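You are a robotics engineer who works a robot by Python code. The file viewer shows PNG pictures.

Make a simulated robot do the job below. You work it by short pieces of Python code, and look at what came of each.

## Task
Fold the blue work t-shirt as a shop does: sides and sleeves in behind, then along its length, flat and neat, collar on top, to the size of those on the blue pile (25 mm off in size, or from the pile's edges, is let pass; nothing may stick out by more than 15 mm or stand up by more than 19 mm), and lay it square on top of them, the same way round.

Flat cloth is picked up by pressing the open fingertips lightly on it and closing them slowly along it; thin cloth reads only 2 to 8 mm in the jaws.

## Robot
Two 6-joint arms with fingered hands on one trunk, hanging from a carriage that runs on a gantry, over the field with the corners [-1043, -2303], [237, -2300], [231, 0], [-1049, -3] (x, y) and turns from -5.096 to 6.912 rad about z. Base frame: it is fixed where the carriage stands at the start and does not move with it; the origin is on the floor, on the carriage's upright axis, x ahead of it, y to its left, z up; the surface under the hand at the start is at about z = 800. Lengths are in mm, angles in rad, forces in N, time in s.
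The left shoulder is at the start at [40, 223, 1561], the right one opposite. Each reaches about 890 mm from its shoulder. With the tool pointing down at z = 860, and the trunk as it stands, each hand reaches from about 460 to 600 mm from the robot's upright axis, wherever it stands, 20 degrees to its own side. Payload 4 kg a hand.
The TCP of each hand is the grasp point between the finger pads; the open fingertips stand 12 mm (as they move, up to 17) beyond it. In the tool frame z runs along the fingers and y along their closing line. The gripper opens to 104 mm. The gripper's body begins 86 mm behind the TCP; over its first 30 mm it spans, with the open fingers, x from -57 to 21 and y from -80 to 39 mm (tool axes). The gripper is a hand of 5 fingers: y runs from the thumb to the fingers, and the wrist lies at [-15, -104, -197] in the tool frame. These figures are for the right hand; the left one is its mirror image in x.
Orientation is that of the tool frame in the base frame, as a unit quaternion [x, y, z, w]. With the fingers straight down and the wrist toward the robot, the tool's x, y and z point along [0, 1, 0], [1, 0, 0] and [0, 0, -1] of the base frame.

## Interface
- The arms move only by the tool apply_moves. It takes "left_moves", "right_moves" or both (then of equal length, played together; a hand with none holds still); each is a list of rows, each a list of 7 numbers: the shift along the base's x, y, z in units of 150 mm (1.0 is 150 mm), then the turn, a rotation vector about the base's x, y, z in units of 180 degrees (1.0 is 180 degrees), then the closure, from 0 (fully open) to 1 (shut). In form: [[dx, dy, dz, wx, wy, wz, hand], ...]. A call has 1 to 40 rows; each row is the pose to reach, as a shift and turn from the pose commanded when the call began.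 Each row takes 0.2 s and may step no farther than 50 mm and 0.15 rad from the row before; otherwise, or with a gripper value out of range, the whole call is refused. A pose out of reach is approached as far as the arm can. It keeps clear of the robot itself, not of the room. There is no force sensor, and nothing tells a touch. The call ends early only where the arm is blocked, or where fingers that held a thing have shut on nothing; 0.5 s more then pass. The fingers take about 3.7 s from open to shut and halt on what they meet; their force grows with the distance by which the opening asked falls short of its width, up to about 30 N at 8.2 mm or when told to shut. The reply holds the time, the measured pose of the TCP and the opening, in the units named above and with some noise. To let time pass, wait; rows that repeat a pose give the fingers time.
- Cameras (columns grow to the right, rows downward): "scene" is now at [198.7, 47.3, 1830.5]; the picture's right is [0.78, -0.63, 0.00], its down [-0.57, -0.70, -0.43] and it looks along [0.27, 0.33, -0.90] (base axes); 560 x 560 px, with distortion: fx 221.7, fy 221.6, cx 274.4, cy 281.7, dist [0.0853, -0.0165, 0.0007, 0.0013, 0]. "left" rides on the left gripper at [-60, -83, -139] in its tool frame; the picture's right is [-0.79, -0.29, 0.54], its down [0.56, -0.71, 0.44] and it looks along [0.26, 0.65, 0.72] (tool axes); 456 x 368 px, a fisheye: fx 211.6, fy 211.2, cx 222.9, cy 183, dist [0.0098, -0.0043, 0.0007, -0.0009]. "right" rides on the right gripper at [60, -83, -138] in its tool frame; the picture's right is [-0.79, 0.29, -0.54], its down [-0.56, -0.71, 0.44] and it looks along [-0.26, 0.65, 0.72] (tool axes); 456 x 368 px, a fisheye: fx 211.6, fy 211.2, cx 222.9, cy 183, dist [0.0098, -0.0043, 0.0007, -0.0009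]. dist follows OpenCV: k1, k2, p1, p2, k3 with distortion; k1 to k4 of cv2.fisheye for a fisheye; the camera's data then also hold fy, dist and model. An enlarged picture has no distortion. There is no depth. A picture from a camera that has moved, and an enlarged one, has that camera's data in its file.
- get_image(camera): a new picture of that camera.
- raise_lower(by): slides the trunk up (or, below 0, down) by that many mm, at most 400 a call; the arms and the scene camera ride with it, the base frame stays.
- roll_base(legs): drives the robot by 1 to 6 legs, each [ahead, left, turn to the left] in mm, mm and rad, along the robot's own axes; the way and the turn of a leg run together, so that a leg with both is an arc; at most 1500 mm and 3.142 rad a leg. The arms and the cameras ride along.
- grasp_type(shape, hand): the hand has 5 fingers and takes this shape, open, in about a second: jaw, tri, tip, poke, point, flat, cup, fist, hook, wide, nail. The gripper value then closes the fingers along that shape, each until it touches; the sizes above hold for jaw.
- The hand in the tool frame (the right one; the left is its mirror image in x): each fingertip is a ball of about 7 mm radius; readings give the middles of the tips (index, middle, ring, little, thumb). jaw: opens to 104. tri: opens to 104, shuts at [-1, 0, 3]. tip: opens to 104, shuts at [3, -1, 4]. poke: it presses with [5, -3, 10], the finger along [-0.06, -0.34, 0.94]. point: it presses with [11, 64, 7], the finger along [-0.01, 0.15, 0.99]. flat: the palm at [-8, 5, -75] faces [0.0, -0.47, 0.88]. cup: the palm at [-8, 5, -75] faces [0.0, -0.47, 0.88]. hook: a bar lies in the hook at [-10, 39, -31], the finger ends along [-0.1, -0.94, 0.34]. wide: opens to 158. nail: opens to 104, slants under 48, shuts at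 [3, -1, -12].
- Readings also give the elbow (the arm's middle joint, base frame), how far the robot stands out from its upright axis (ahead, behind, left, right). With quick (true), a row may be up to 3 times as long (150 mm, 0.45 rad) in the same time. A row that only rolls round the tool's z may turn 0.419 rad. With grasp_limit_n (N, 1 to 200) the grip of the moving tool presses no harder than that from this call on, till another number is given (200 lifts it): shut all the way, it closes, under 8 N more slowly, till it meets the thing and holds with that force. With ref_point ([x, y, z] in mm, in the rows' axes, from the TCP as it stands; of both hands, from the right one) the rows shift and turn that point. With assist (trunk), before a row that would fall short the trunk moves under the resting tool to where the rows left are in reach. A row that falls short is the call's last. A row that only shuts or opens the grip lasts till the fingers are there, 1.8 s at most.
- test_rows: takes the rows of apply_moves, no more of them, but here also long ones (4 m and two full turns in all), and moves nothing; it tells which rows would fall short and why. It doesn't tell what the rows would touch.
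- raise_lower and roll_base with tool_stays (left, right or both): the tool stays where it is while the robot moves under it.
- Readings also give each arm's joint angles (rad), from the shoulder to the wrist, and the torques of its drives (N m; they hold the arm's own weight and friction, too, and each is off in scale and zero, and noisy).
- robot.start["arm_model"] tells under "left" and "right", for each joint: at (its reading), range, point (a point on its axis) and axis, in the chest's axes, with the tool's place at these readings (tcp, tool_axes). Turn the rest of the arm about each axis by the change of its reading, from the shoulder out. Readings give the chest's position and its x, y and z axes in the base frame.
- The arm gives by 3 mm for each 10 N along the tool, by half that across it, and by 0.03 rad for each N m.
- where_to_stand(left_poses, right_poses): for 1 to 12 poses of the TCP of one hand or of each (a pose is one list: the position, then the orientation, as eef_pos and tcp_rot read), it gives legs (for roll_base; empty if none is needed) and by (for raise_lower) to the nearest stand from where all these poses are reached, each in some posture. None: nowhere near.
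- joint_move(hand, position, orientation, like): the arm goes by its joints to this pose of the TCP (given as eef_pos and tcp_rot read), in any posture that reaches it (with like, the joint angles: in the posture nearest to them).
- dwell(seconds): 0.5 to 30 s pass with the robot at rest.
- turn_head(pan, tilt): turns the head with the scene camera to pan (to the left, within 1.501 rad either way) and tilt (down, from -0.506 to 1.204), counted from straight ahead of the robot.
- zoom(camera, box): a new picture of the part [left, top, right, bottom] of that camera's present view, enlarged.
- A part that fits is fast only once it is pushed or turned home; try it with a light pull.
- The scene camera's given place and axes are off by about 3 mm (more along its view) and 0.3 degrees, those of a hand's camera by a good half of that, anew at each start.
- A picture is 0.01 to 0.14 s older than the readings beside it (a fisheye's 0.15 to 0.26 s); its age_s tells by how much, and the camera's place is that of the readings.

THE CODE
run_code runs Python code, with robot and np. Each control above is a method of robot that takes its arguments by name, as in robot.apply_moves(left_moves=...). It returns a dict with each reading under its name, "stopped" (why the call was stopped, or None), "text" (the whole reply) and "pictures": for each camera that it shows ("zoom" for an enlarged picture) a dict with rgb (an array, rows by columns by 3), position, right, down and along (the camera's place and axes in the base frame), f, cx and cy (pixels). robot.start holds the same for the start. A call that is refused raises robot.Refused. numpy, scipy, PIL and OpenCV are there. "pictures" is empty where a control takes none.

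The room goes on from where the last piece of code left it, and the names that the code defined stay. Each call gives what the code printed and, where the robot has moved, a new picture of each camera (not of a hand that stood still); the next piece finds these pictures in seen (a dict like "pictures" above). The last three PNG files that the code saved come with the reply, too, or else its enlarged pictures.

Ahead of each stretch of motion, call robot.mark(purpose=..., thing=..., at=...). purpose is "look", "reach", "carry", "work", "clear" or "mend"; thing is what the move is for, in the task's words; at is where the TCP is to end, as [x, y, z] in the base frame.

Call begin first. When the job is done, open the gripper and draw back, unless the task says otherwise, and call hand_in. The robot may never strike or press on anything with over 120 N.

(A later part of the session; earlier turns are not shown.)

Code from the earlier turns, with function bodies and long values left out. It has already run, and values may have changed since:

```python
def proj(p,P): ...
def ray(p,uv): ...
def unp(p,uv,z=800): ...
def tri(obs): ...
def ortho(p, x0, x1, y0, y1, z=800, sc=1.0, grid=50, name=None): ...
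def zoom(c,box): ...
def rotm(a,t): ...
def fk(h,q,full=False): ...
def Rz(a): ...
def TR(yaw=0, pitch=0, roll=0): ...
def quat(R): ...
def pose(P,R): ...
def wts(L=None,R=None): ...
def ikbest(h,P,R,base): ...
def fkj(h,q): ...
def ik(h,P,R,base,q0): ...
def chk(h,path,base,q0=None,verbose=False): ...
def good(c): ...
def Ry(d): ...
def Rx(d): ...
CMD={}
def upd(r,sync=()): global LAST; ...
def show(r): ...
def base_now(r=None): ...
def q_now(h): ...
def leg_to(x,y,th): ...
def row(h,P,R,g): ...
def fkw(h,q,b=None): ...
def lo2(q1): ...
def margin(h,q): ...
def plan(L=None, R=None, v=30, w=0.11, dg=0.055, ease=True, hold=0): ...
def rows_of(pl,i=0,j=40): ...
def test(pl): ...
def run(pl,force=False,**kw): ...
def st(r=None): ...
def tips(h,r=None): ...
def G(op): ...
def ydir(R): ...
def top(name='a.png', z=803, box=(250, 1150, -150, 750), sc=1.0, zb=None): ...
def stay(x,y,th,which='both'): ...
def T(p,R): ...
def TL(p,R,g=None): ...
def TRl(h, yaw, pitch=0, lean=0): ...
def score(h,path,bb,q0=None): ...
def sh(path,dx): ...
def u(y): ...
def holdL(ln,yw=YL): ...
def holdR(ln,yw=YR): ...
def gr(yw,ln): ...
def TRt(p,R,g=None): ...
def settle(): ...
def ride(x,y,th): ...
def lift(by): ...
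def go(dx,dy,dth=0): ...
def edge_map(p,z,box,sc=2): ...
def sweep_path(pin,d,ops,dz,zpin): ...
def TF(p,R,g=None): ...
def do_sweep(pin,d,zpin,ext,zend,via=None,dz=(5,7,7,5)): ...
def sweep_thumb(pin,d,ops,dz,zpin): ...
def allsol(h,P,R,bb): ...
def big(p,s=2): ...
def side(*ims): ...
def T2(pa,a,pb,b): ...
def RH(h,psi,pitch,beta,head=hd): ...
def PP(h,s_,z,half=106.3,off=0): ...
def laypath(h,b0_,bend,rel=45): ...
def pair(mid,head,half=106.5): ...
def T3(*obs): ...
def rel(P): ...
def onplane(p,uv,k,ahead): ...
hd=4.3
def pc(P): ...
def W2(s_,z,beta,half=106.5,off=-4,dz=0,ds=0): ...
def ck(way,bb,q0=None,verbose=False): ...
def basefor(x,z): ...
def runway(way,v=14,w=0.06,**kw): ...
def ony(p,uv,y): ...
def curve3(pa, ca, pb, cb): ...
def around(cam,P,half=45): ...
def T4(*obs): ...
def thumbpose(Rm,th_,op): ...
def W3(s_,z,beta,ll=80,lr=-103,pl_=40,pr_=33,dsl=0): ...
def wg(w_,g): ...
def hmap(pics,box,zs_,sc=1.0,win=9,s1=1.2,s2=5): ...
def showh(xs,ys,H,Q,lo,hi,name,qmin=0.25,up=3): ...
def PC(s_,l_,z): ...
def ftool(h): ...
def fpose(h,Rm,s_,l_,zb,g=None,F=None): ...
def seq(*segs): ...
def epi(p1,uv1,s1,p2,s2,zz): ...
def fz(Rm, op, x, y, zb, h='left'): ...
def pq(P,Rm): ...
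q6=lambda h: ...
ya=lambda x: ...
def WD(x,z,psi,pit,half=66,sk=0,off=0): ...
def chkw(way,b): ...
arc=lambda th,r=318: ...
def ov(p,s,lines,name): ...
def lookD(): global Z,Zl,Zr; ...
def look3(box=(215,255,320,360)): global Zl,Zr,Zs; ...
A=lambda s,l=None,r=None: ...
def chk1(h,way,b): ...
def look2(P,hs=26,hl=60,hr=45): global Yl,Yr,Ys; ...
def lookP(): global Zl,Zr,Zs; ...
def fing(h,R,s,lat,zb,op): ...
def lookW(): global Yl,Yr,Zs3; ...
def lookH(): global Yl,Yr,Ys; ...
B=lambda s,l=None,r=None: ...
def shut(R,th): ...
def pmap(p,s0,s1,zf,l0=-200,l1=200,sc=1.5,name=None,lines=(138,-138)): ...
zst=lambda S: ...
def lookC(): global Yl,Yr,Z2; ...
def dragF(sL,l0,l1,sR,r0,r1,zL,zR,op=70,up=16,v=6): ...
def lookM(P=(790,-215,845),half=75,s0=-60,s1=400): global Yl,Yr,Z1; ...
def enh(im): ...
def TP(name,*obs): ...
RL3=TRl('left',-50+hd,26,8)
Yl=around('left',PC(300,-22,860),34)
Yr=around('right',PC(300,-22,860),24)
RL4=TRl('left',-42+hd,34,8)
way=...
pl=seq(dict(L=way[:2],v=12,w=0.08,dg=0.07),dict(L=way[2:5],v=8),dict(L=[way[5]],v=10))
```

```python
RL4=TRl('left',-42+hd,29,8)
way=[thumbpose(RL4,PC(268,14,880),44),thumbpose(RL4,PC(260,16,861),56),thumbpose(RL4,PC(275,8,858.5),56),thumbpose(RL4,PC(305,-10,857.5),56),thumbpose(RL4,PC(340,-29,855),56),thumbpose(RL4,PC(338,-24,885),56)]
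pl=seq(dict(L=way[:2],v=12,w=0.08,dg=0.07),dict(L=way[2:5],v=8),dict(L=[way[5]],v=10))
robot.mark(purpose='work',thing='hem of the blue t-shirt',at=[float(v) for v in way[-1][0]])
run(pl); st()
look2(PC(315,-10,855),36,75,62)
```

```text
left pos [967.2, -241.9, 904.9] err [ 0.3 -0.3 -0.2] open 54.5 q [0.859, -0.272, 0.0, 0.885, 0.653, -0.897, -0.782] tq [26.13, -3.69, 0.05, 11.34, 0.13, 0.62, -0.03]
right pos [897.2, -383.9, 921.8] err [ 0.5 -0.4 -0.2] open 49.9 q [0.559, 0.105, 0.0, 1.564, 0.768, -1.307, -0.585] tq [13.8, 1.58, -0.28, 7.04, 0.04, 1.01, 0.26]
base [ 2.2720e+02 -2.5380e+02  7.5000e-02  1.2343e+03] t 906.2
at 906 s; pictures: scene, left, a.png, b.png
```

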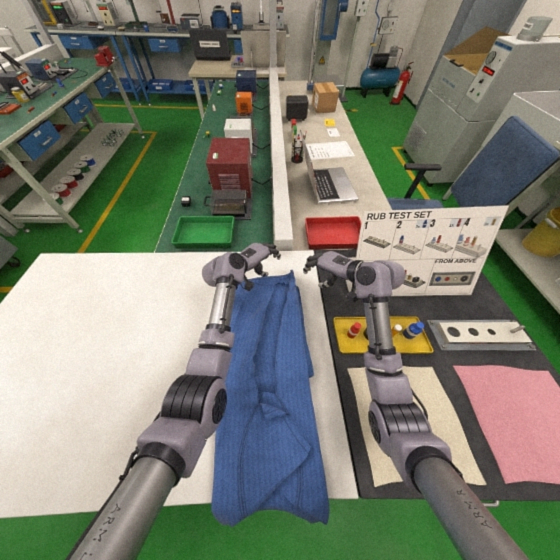

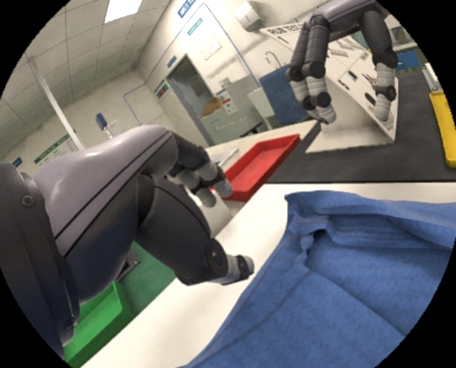

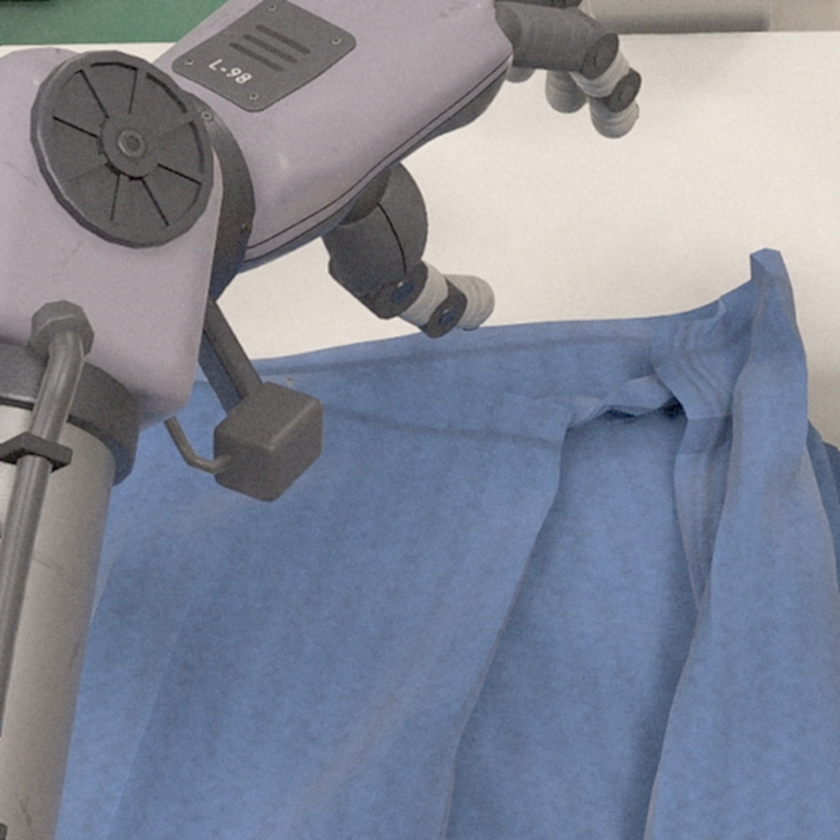

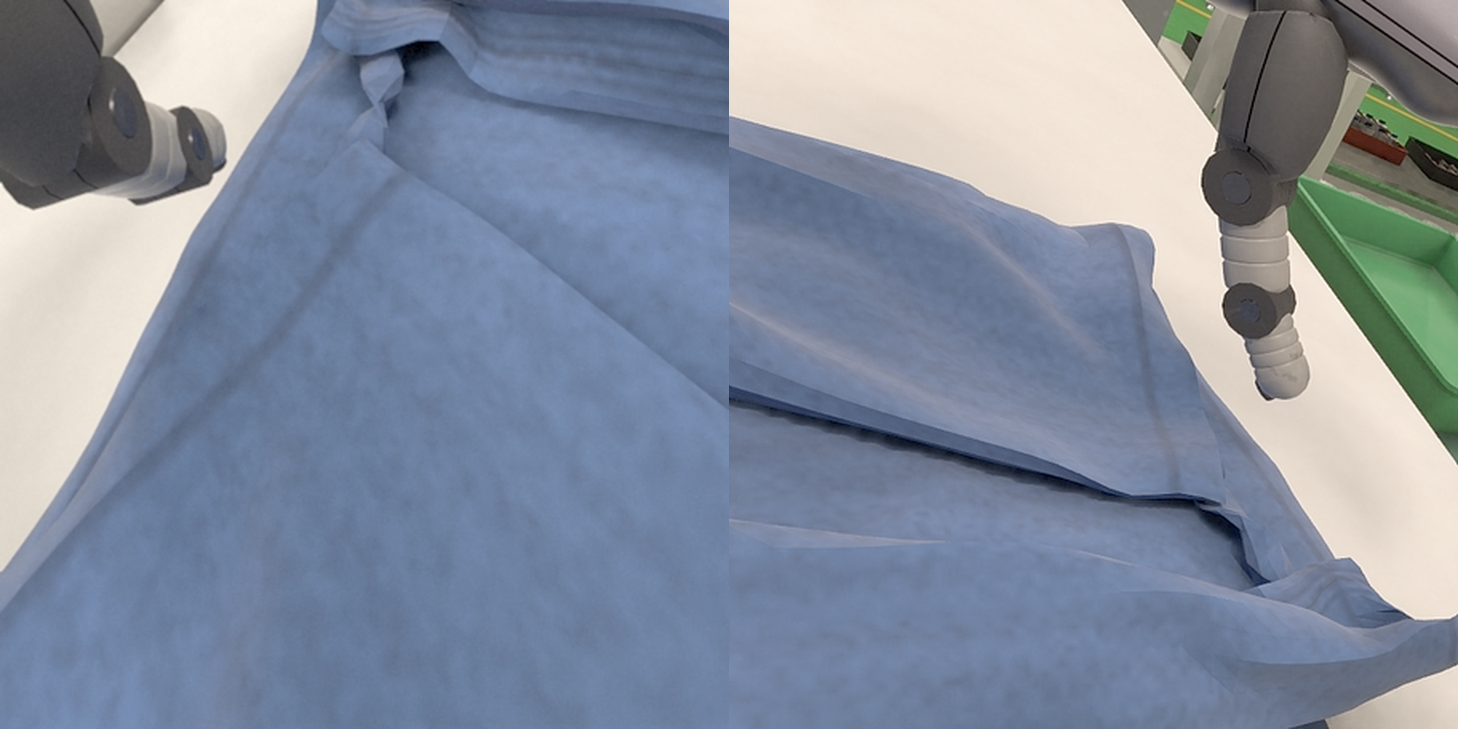

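```python
Tw=np.array([PC(*t) for t in [[309,-27,894],[318,-12,890],[331,-2,888],[344,13,899],[310,-19,896]]])
TSH=(Tw-np.array([912.2,-216.8,891.9]))@RL3; print(np.round(TSH,1))
def fsh(h,R,s,lat,zb):
    T=TSH.copy()
    if h=='right': T[:,0]*=-1
    W=T@R.T; c=W[:3].mean(0); zlow=W[:3,2].min()
    P=PC(s,lat,0)-c; P[2]=zb+7-zlow
    return (P,R,1.0)
for yw,pt,ln in ((-62,22,0),(-62,22,-6),(-62,22,-10)):
    R_=TRl('left',yw+hd,pt,ln); print(yw,pt,ln,np.round((TSH@R_.T)[:,2],1))
    chk1('left',[fsh('left',R_,270,-8,846),fsh('left',R_,293,57,846)],base_now())
Z1=around('scene',PC(230,0,850),60); pmap(Z1,60,400,zst,sc=2.4).save('/tmp/a.png')
```

```text
[[ -6.5   9.8   3.4]
 [ 10.    3.    2.2]
 [ 26.5   2.7   2. ]
 [ 44.3   4.7 -11.9]
 [ -1.3   5.8  -1.6]]
-62 22 0 [ 0.5 -0.9 -0.8 12.8  3.6]
left [ 862. -213.  854.] e 0.0 [ 0.59 -0.25  1.29  0.64 -1.3  -0.99] elb [467. -97. 974.] wr [784. -61. 998.]
left [ 880. -147.  854.] e 0.1 [ 0.66 -0.1   1.21  0.79 -1.31 -1.03] elb [485. -44. 981.] wr [802.   6. 998.]
-62 22 -6 [-0.1  0.1  1.7 17.   3.5]
left [ 862. -214.  853.] e 0.0 [ 0.53 -0.29  1.37  0.55 -1.24 -1.03] elb [ 451. -112.  965.] wr [766. -72. 997.]
left [ 880. -147.  853.] e 0.1 [ 0.59 -0.13  1.31  0.71 -1.26 -1.05] elb [469. -57. 969.] wr [784.  -6. 997.]
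-62 22 -10 [-0.5  0.7  3.5 19.8  3.4]
left [ 862. -214.  853.] e 0.1 [ 0.5  -0.32  1.41  0.48 -1.21 -1.06] elb [ 440. -123.  961.] wr [755. -80. 997.]
left [ 881. -147.  853.] e 0.1 [ 0.56 -0.16  1.36  0.65 -1.22 -1.07] elb [459. -66. 962.] wr [773. -14. 997.]
at 906 s; pictures: a.png
```

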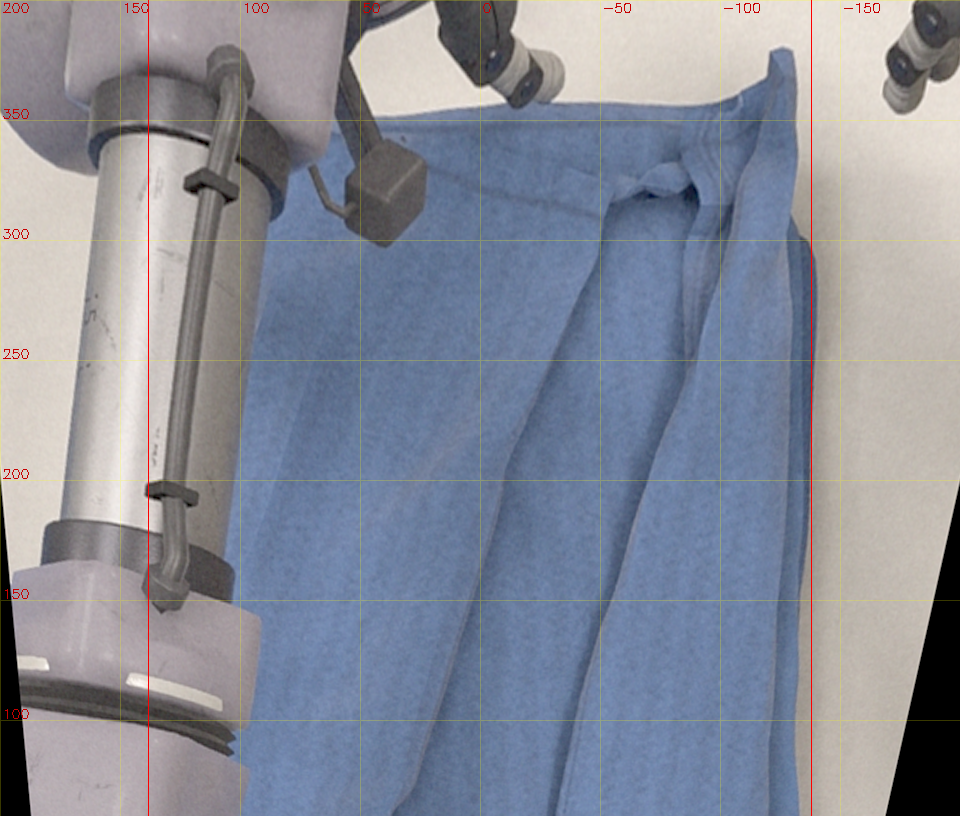

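```python
RS=TRl('left',-64+hd,22,-4)
a0=fsh('left',RS,290,-14,872); a1=fsh('left',RS,272,-10,860); a2=fsh('left',RS,272,-10,845.5); a3=fsh('left',RS,285,25,845.5)
pl=seq(dict(L=[(a0[0],RS,0.85),a1],v=14,w=0.08,dg=0.06),dict(L=[a2],v=6),dict(L=[a3],v=6))
robot.mark(purpose='work',thing='left side flap of the blue t-shirt',at=[float(v) for v in a3[0]])
run(pl); st(); print(np.round([pc(p) for p in tips('left')]))
Z1=around('scene',PC(230,0,850),60); pmap(Z1,60,400,zst,sc=2.4).save('/tmp/a.png')
Yl=around('left',PC(270,30,850),110); Yr=around('right',PC(280,20,850),70); side(big(Yl,1.6),big(Yr,1.6)).save('/tmp/b.png')
```

```text
left pos [874.9, -179.7, 853.7] err [ 0.1 -0.6  0.9] open 0.0 q [0.611, -0.182, 0.0, 1.276, 0.693, -1.286, -1.058] tq [20.56, -1.57, 0.16, 10.38, -0.55, 0.38, -0.16]
right pos [897.3, -384.2, 921.9] err [ 0.6 -0.7 -0.1] open 49.9 q [0.559, 0.105, 0.0, 1.564, 0.768, -1.307, -0.585] tq [14.4, 1.27, 0.25, 6.5, -0.02, 0.94, 0.14]
base [ 2.2730e+02 -2.5400e+02  7.5000e-02  1.2343e+03] t 911.1
[[271.  18. 850.]
 [283.  27. 851.]
 [297.  37. 856.]
 [309.  48. 868.]
 [274.  25. 851.]]
at 911 s; pictures: scene, left, a.png, b.png
```

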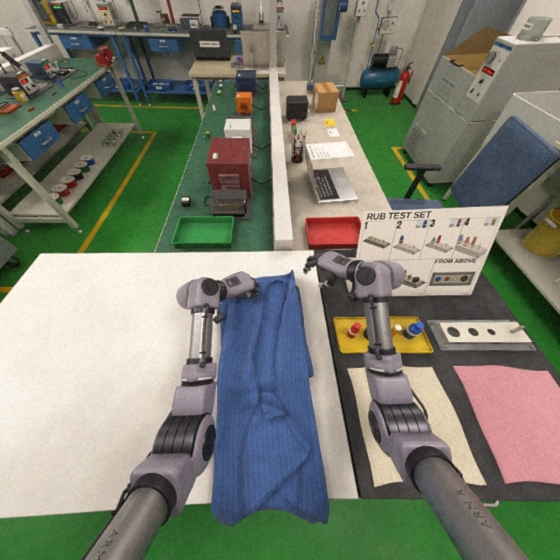

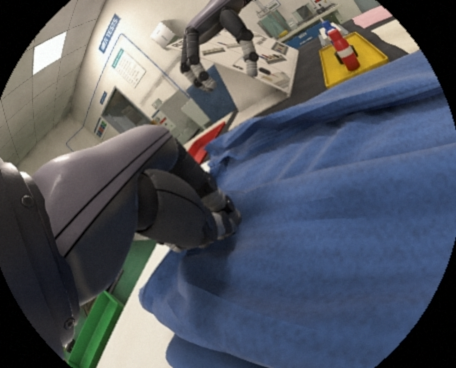

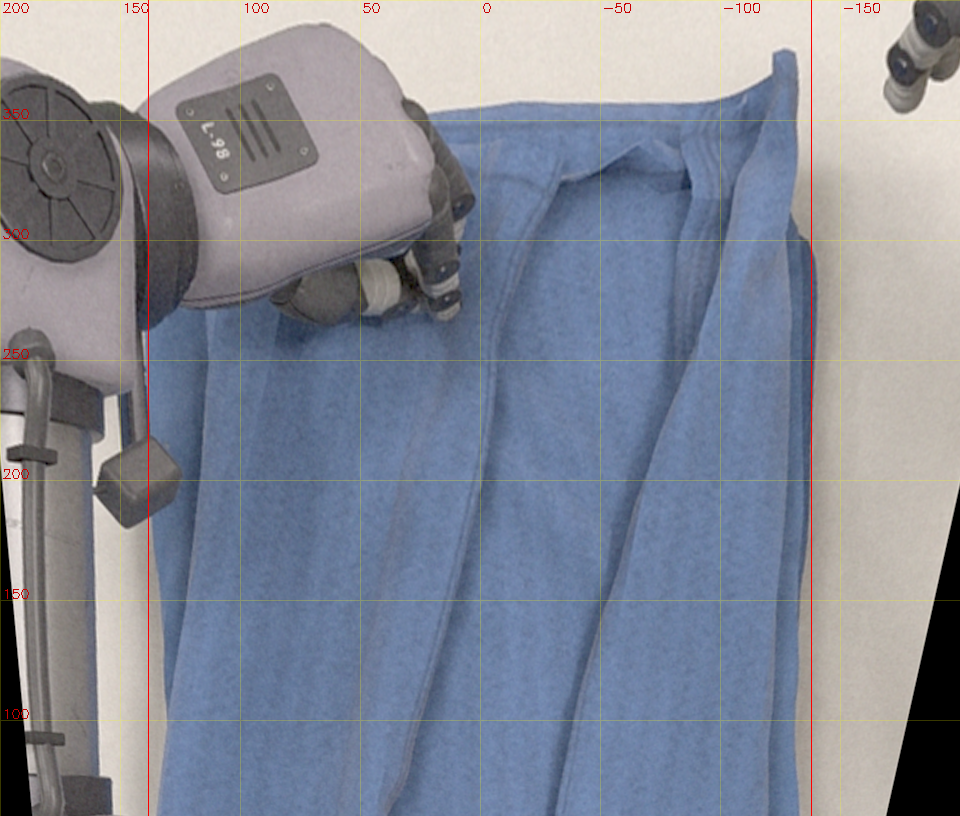

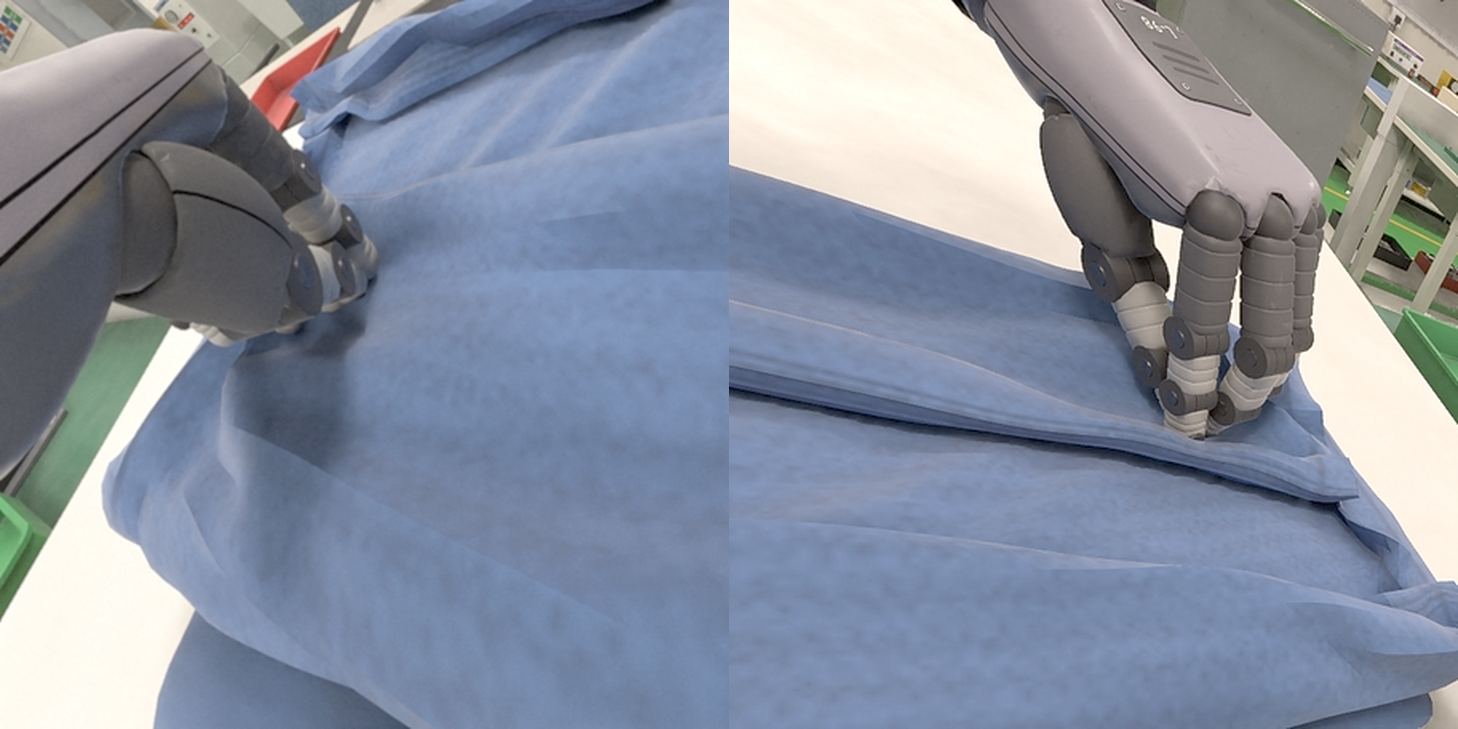

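```python
a4=fsh('left',RS,290,38,847.5); a5=fsh('left',RS,296,57,847.5); a6=fsh('left',RS,280,70,885)
pl=seq(dict(L=[a4,a5],v=6),dict(L=[(a5[0]+[0,0,12],RS,1.0),a6],v=12))
robot.mark(purpose='work',thing='left side flap of the blue t-shirt',at=[float(v) for v in a5[0]])
run(pl); st()
Z1=around('scene',PC(230,0,850),60); pmap(Z1,60,400,zst,sc=2.4).save('/tmp/a.png')
Yl=around('left',PC(270,60,850),120); Yr=around('right',PC(280,20,850),70); side(big(Yl,1.6),big(Yr,1.6)).save('/tmp/b.png')
```

```text
left pos [866.9, -135.0, 892.2] err [ 0.4 -0.4 -0.1] open 0.0 q [0.609, -0.094, 0.0, 1.414, 0.759, -1.401, -0.979] tq [23.07, -1.9, 0.03, 10.89, 0.36, 0.6, -0.03]
right pos [897.2, -383.9, 921.8] err [ 0.5 -0.4 -0.2] open 49.9 q [0.559, 0.105, 0.0, 1.564, 0.768, -1.307, -0.585] tq [13.38, 1.93, -0.7, 7.33, -0.06, 0.9, 0.2]
base [ 2.2710e+02 -2.5380e+02  7.5000e-02  1.2343e+03] t 914.0
at 914 s; pictures: scene, left, a.png, b.png
```

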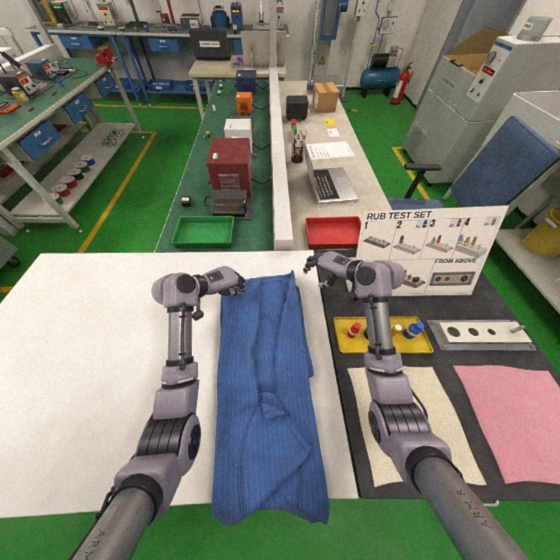

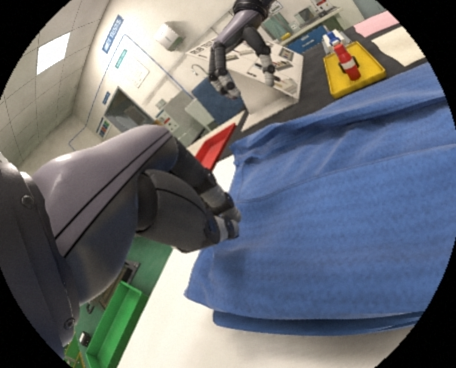

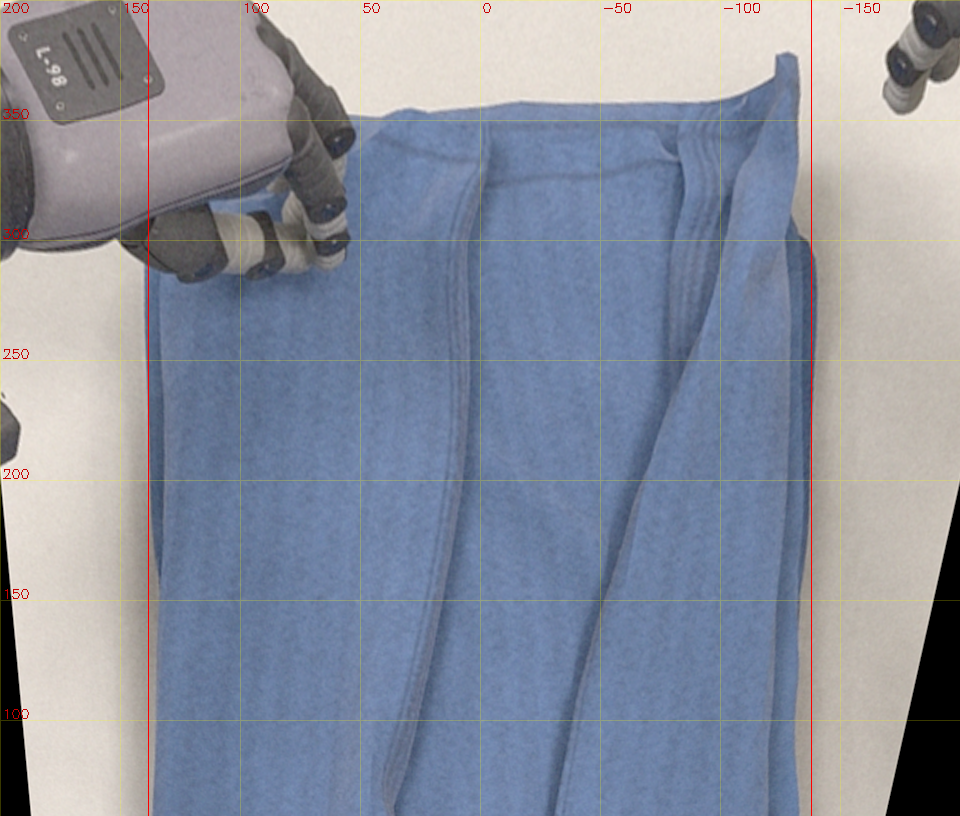

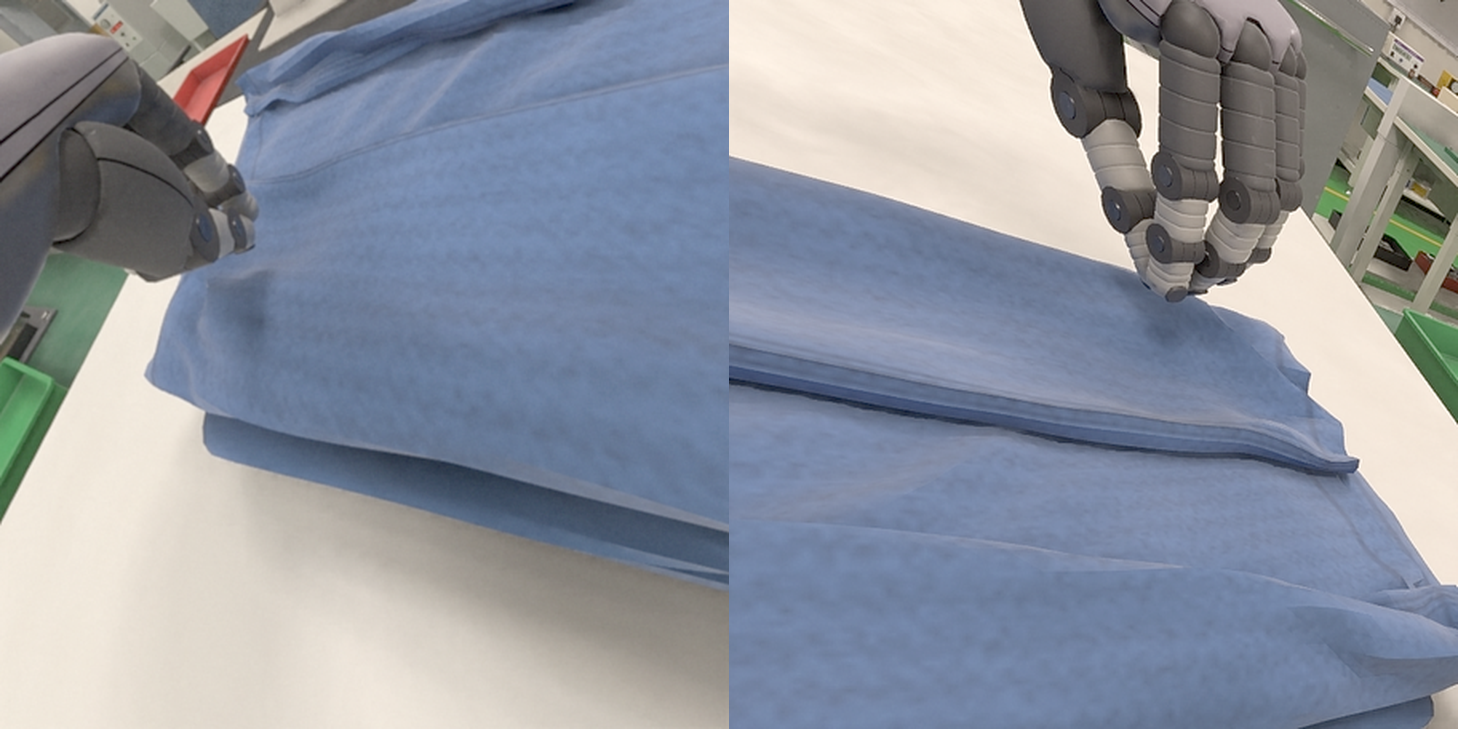

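```python
robot.mark(purpose='reach',thing='right side flap of the blue t-shirt',at=[float(v) for v in PC(298,-88,875)])
r=robot.grasp_type(shape='poke',hand='right'); upd(r,('right',)); CMD['right']['g']=0.0
print(np.round(r['right_fingertips'],1)); st()
FT=np.array(r['right_fingertips'])
def fpk(R,s,lat,zb): return (PC(s,lat,zb+7)-R@FT[0],R,None)
for yw,pt,ln in ((50,20,4),(55,24,8),(50,24,12)):
    R_=TRl('right',yw+hd,pt,ln); print(yw,pt,ln,np.round((FT@R_.T)[:,2]-(FT@R_.T)[0,2],1))
    chk1('right',[fpk(R_,298,-88,846),fpk(R_,305,-32,846)],base_now())
```

```text
[[  5.6  -0.1   3.6]
 [ -9.6  -2.8 -45. ]
 [-25.6  -7.1 -51.3]
 [-40.6  -8.6 -55.4]
 [ 14.8   1.6 -35.4]]
left pos [866.8, -135.0, 892.2] err [ 0.3 -0.4 -0.1] open 0.0 q [0.611, -0.094, 0.0, 1.414, 0.759, -1.403, -0.979] tq [22.4, -1.88, 0.03, 11.24, 0.23, 0.64, -0.01]
right pos [897.1, -383.9, 921.8] err [0. 0. 0.] open 0.0 q [0.559, 0.105, 0.0, 1.564, 0.768, -1.307, -0.585] tq [13.72, 1.68, 0.41, 6.72, -0.17, 0.89, 0.13]
base [ 2.2710e+02 -2.5380e+02  7.5000e-02  1.2343e+03] t 915.6
50 20 4 [ 0.  43.6 47.  49.4 37.7]
right [ 912. -295.  856.] e 0.0 [ 0.67 -0.06  1.2   0.73 -1.23 -0.85] elb [ 519. -434.  985.] wr [ 839. -445. 1004.]
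right [ 915. -238.  856.] e 0.1 [ 0.71 -0.17  1.12  0.63 -1.17 -0.84] elb [ 522. -397.  996.] wr [ 842. -389. 1004.]
55 24 8 [ 0.  40.9 42.9 44.  37.1]
right [ 912. -294.  856.] e 0.1 [ 0.75 -0.    1.04  0.95 -1.27 -0.99] elb [ 539. -453. 1002.] wr [ 860. -466.  990.]
right [ 915. -238.  856.] e 0.1 [ 0.78 -0.1   0.97  0.86 -1.2  -0.98] elb [ 542. -418. 1012.] wr [ 863. -409.  990.]
50 24 12 [ 0.  39.4 40.3 40.5 37.3]
right [ 912. -295.  855.] e 0.1 [ 0.73  0.    1.06  0.95 -1.25 -0.9 ] elb [ 536. -455.  999.] wr [ 857. -467.  986.]
right [ 915. -238.  855.] e 0.1 [ 0.77 -0.1   0.99  0.86 -1.18 -0.89] elb [ 539. -419. 1008.] wr [ 860. -411.  986.]
at 916 s; pictures: scene, right
```

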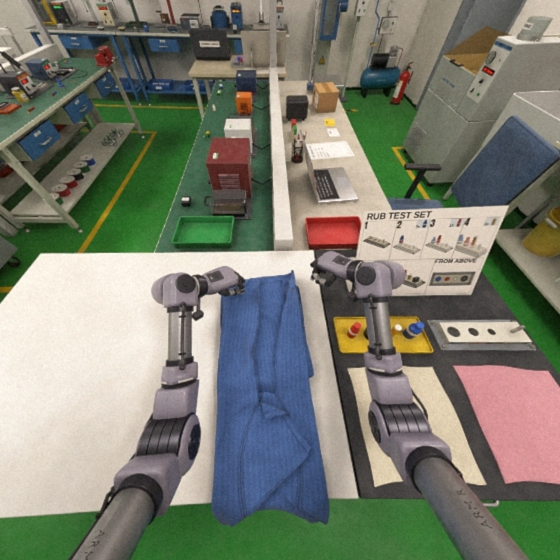

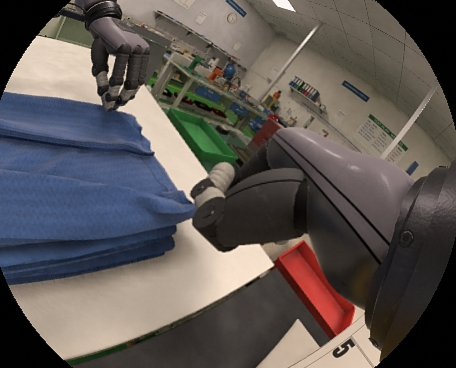

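```python
RK=TRl('right',46+hd,20,4)
b0=fpk(RK,290,-115,895); b1=fpk(RK,292,-88,872); b2=fpk(RK,292,-88,858)
pl=plan(R=[b0,b1,b2],v=16,w=0.08)
robot.mark(purpose='reach',thing='right side flap of the blue t-shirt',at=[float(v) for v in b2[0]])
run(pl); st(); print(np.round([pc(p) for p in tips('right')]))
look2(PC(292,-88,855),24,36,60)
```

```text
left pos [866.8, -135.0, 892.2] err [ 0.3 -0.4 -0.1] open 0.0 q [0.611, -0.094, 0.0, 1.414, 0.759, -1.403, -0.979] tq [22.55, -1.49, 0.13, 11.15, 0.28, 0.62, 0.05]
right pos [905.2, -295.5, 868.2] err [-0.4 -0.1  0.2] open 0.0 q [0.618, -0.087, 0.0, 1.318, 0.648, -1.237, -0.749] tq [13.98, -1.89, -0.25, 6.42, -0.06, 0.79, 0.21]
base [ 2.2710e+02 -2.5380e+02  7.5000e-02  1.2343e+03] t 917.9
[[ 292.  -88.  865.]
 [ 291. -116.  910.]
 [ 299. -131.  916.]
 [ 308. -146.  921.]
 [ 281. -102.  906.]]
at 918 s; pictures: scene, right, a.png, b.png
```

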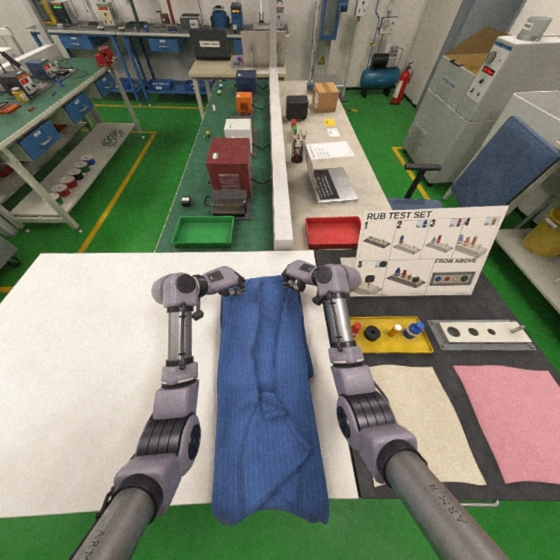

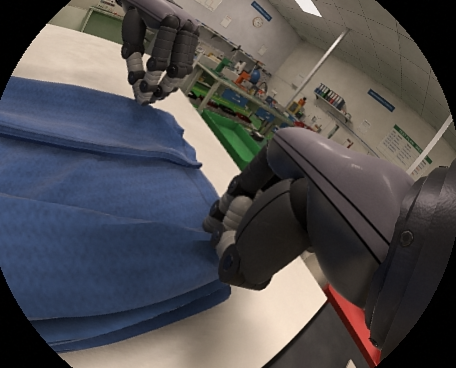

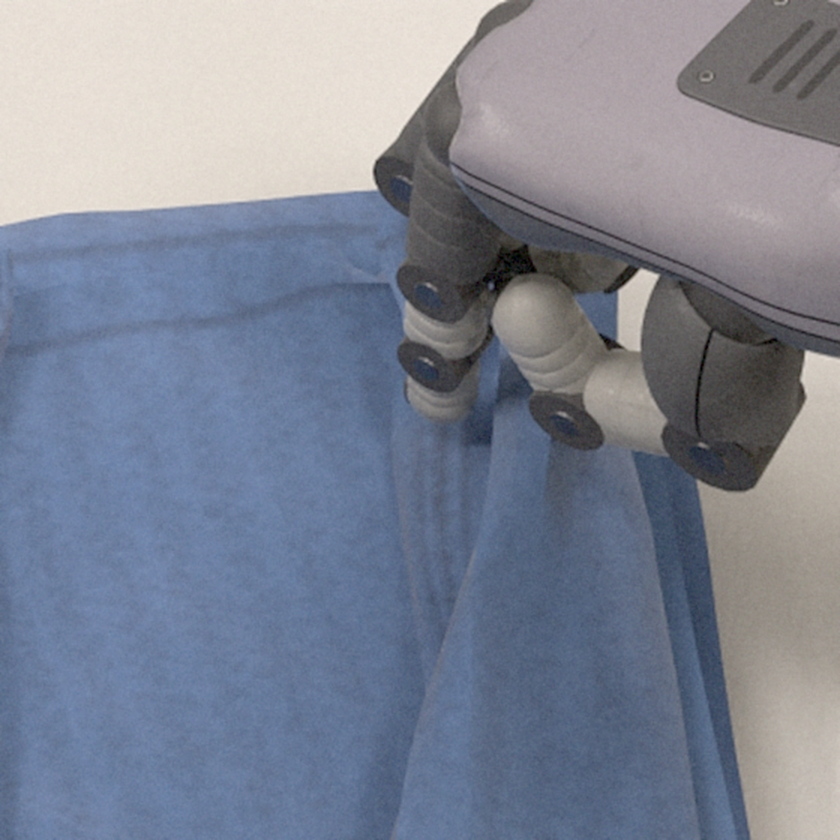

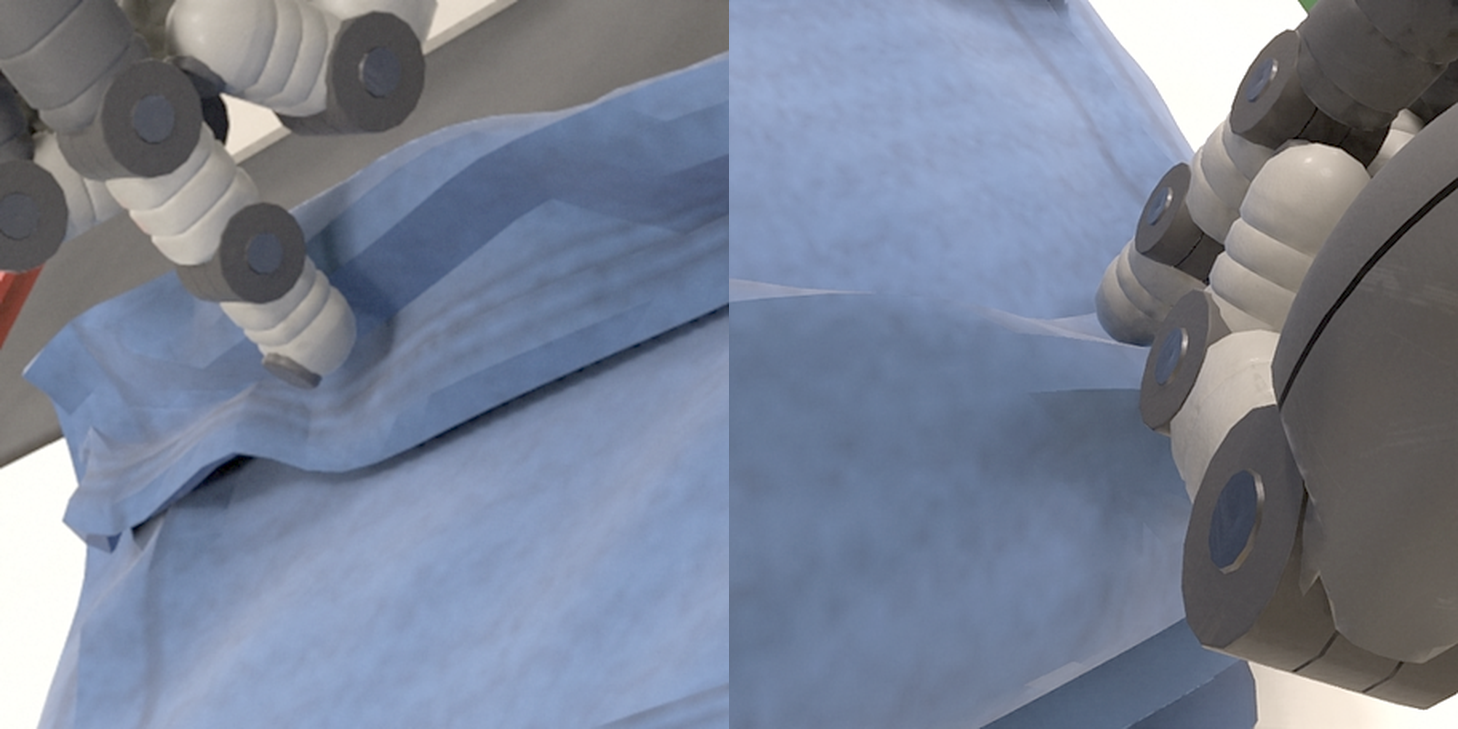

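```python
pl=seq(dict(R=[fpk(RK,290,-89,843.5)],v=6),dict(R=[fpk(RK,293,-61,843.5)],v=6))
robot.mark(purpose='work',thing='right side flap of the blue t-shirt',at=[float(v) for v in fpk(RK,297,-35,844)[0]])
run(pl); st(); print(np.round([pc(p) for p in tips('right')])[0])
look2(PC(292,-70,855),30,46,70)
```

```text
left pos [866.8, -134.9, 892.2] err [ 0.3 -0.3 -0.1] open 0.0 q [0.611, -0.094, 0.0, 1.414, 0.759, -1.403, -0.979] tq [22.24, -1.85, 0.01, 11.29, 0.32, 0.61, 0.02]
right pos [904.6, -268.0, 853.4] err [-0.   0.4 -0.1] open 0.0 q [0.62, -0.143, 0.0, 1.264, 0.6, -1.183, -0.77] tq [14.83, -3.45, 0.63, 6.79, -0.04, 0.82, 0.17]
base [ 2.2720e+02 -2.5370e+02  7.5000e-02  1.2343e+03] t 920.2
[293. -61. 850.]
at 920 s; pictures: scene, right, a.png, b.png
```

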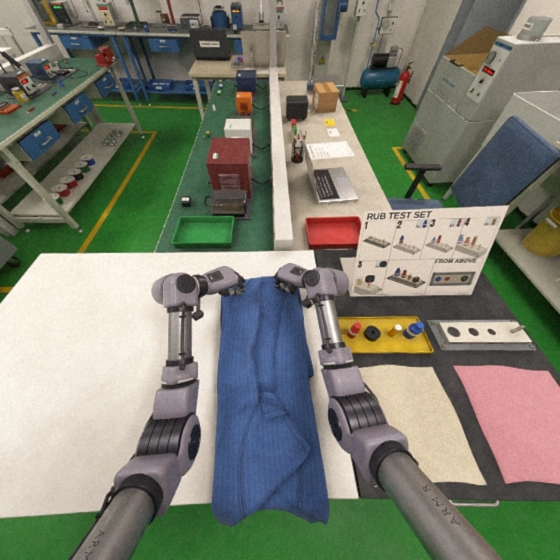

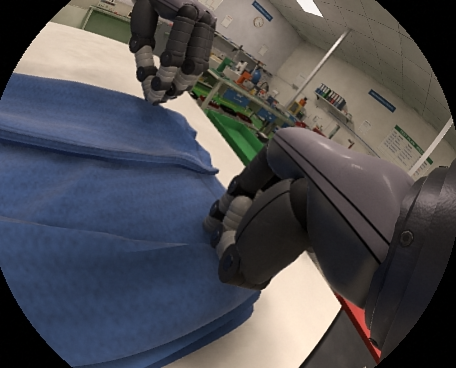

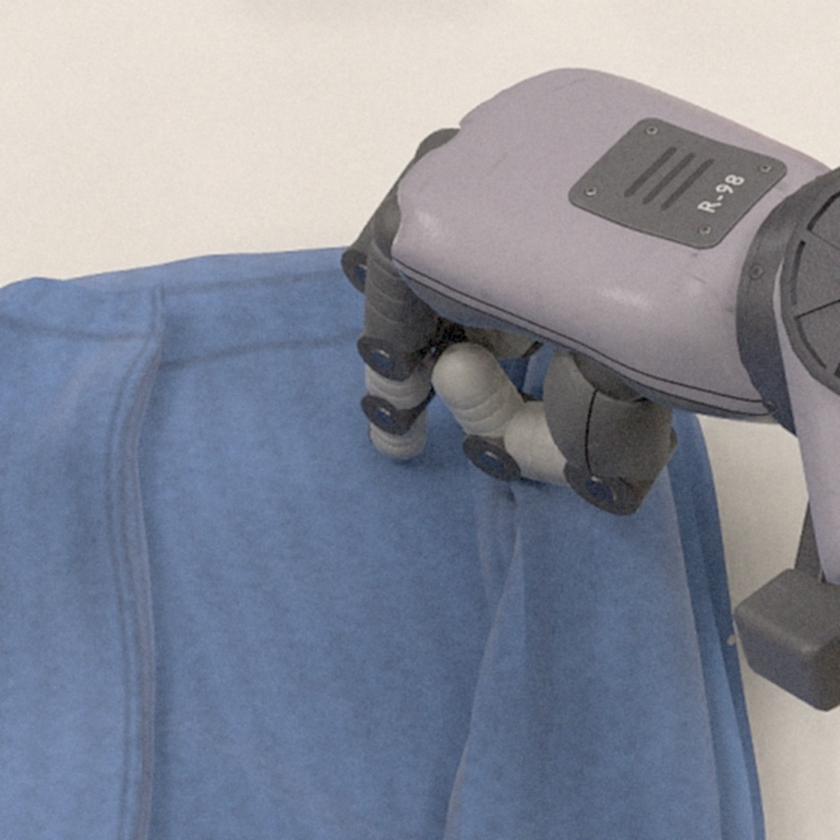

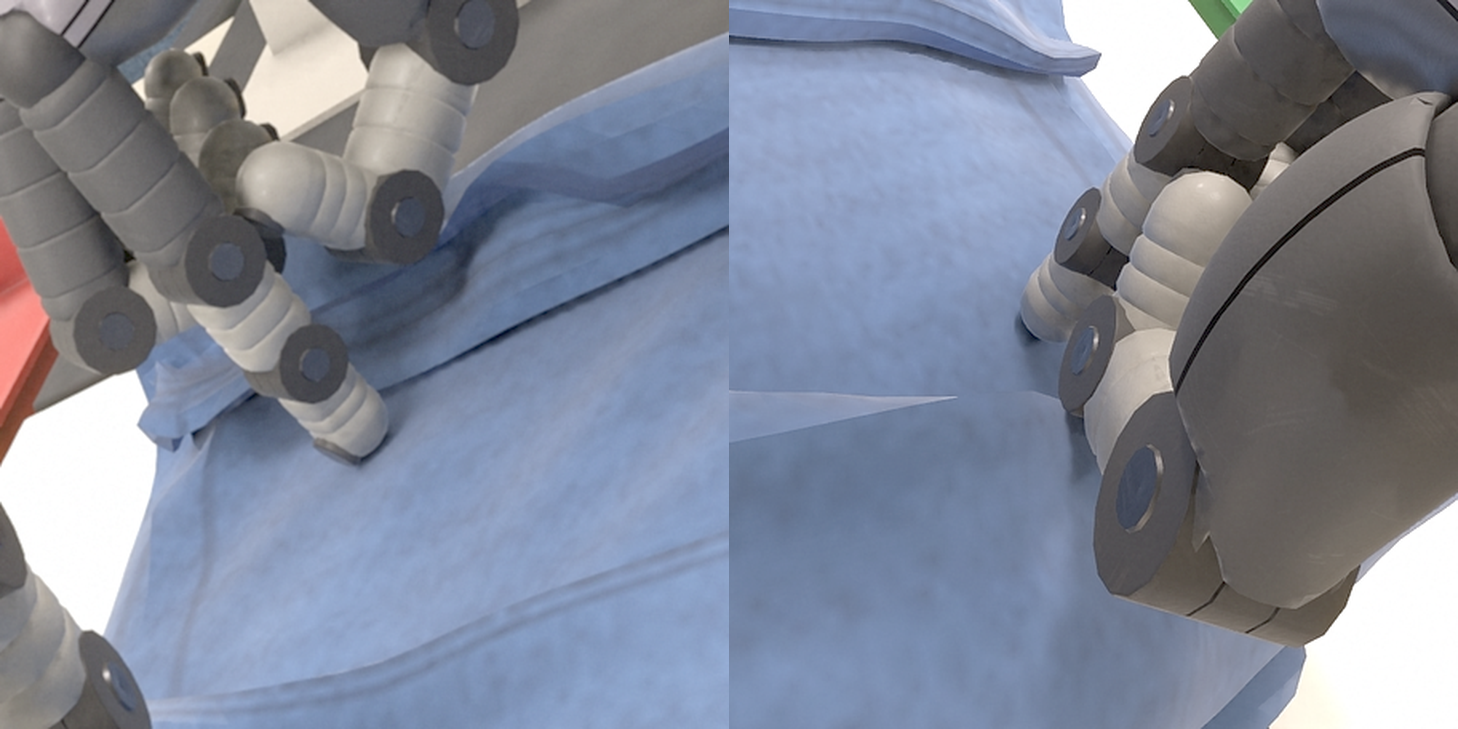

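```python
RK2=TRl('right',28+hd,13,13)
chk1('right',[fpk(RK2,290,-90,840),fpk(RK2,297,-35,840)],base_now())
pl=seq(dict(R=[fpk(RK,293,-62,858),fpk(RK2,290,-88,868),fpk(RK2,290,-91,856)],v=10,w=0.07),dict(R=[fpk(RK2,290,-91,839.5)],v=5),dict(R=[fpk(RK2,291,-76,839.5)],v=4))
print(test(seq(dict(R=[fpk(RK2,290,-91,839.5),fpk(RK2,297,-35,840)],v=10))))
robot.mark(purpose='mend',thing='right side flap of the blue t-shirt',at=[float(v) for v in fpk(RK2,297,-35,840)[0]])
run(pl); st(); print(np.round([pc(p) for p in tips('right')])[0])
look2(PC(292,-80,855),30,46,70)
```

```text
right [ 903. -299.  849.] e 0.2 [ 0.6  -0.13  1.31  0.44 -1.19 -0.41] elb [ 496. -411.  969.] wr [ 812. -425. 1010.]
right [ 906. -243.  849.] e 0.0 [ 0.63 -0.24  1.22  0.33 -1.13 -0.4 ] elb [ 498. -374.  982.] wr [ 815. -370. 1010.]
['every row is in reach']
left pos [867.1, -135.3, 892.3] err [ 0.6 -0.7  0. ] open 0.0 q [0.611, -0.094, 0.0, 1.412, 0.759, -1.403, -0.979] tq [22.47, -1.9, 0.09, 11.04, 0.27, 0.61, 0.04]
right pos [903.6, -285.9, 850.8] err [ 0.7 -1.4  2.1] open 0.0 q [0.602, -0.162, 0.0, 1.293, 0.412, -1.182, -0.405] tq [13.46, -4.83, -0.05, 4.94, -0.15, 0.34, 0.11]
base [ 2.2740e+02 -2.5400e+02  7.5000e-02  1.2343e+03] t 924.4
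[290. -79. 850.]
at 924 s; pictures: scene, right, a.png, b.png
```

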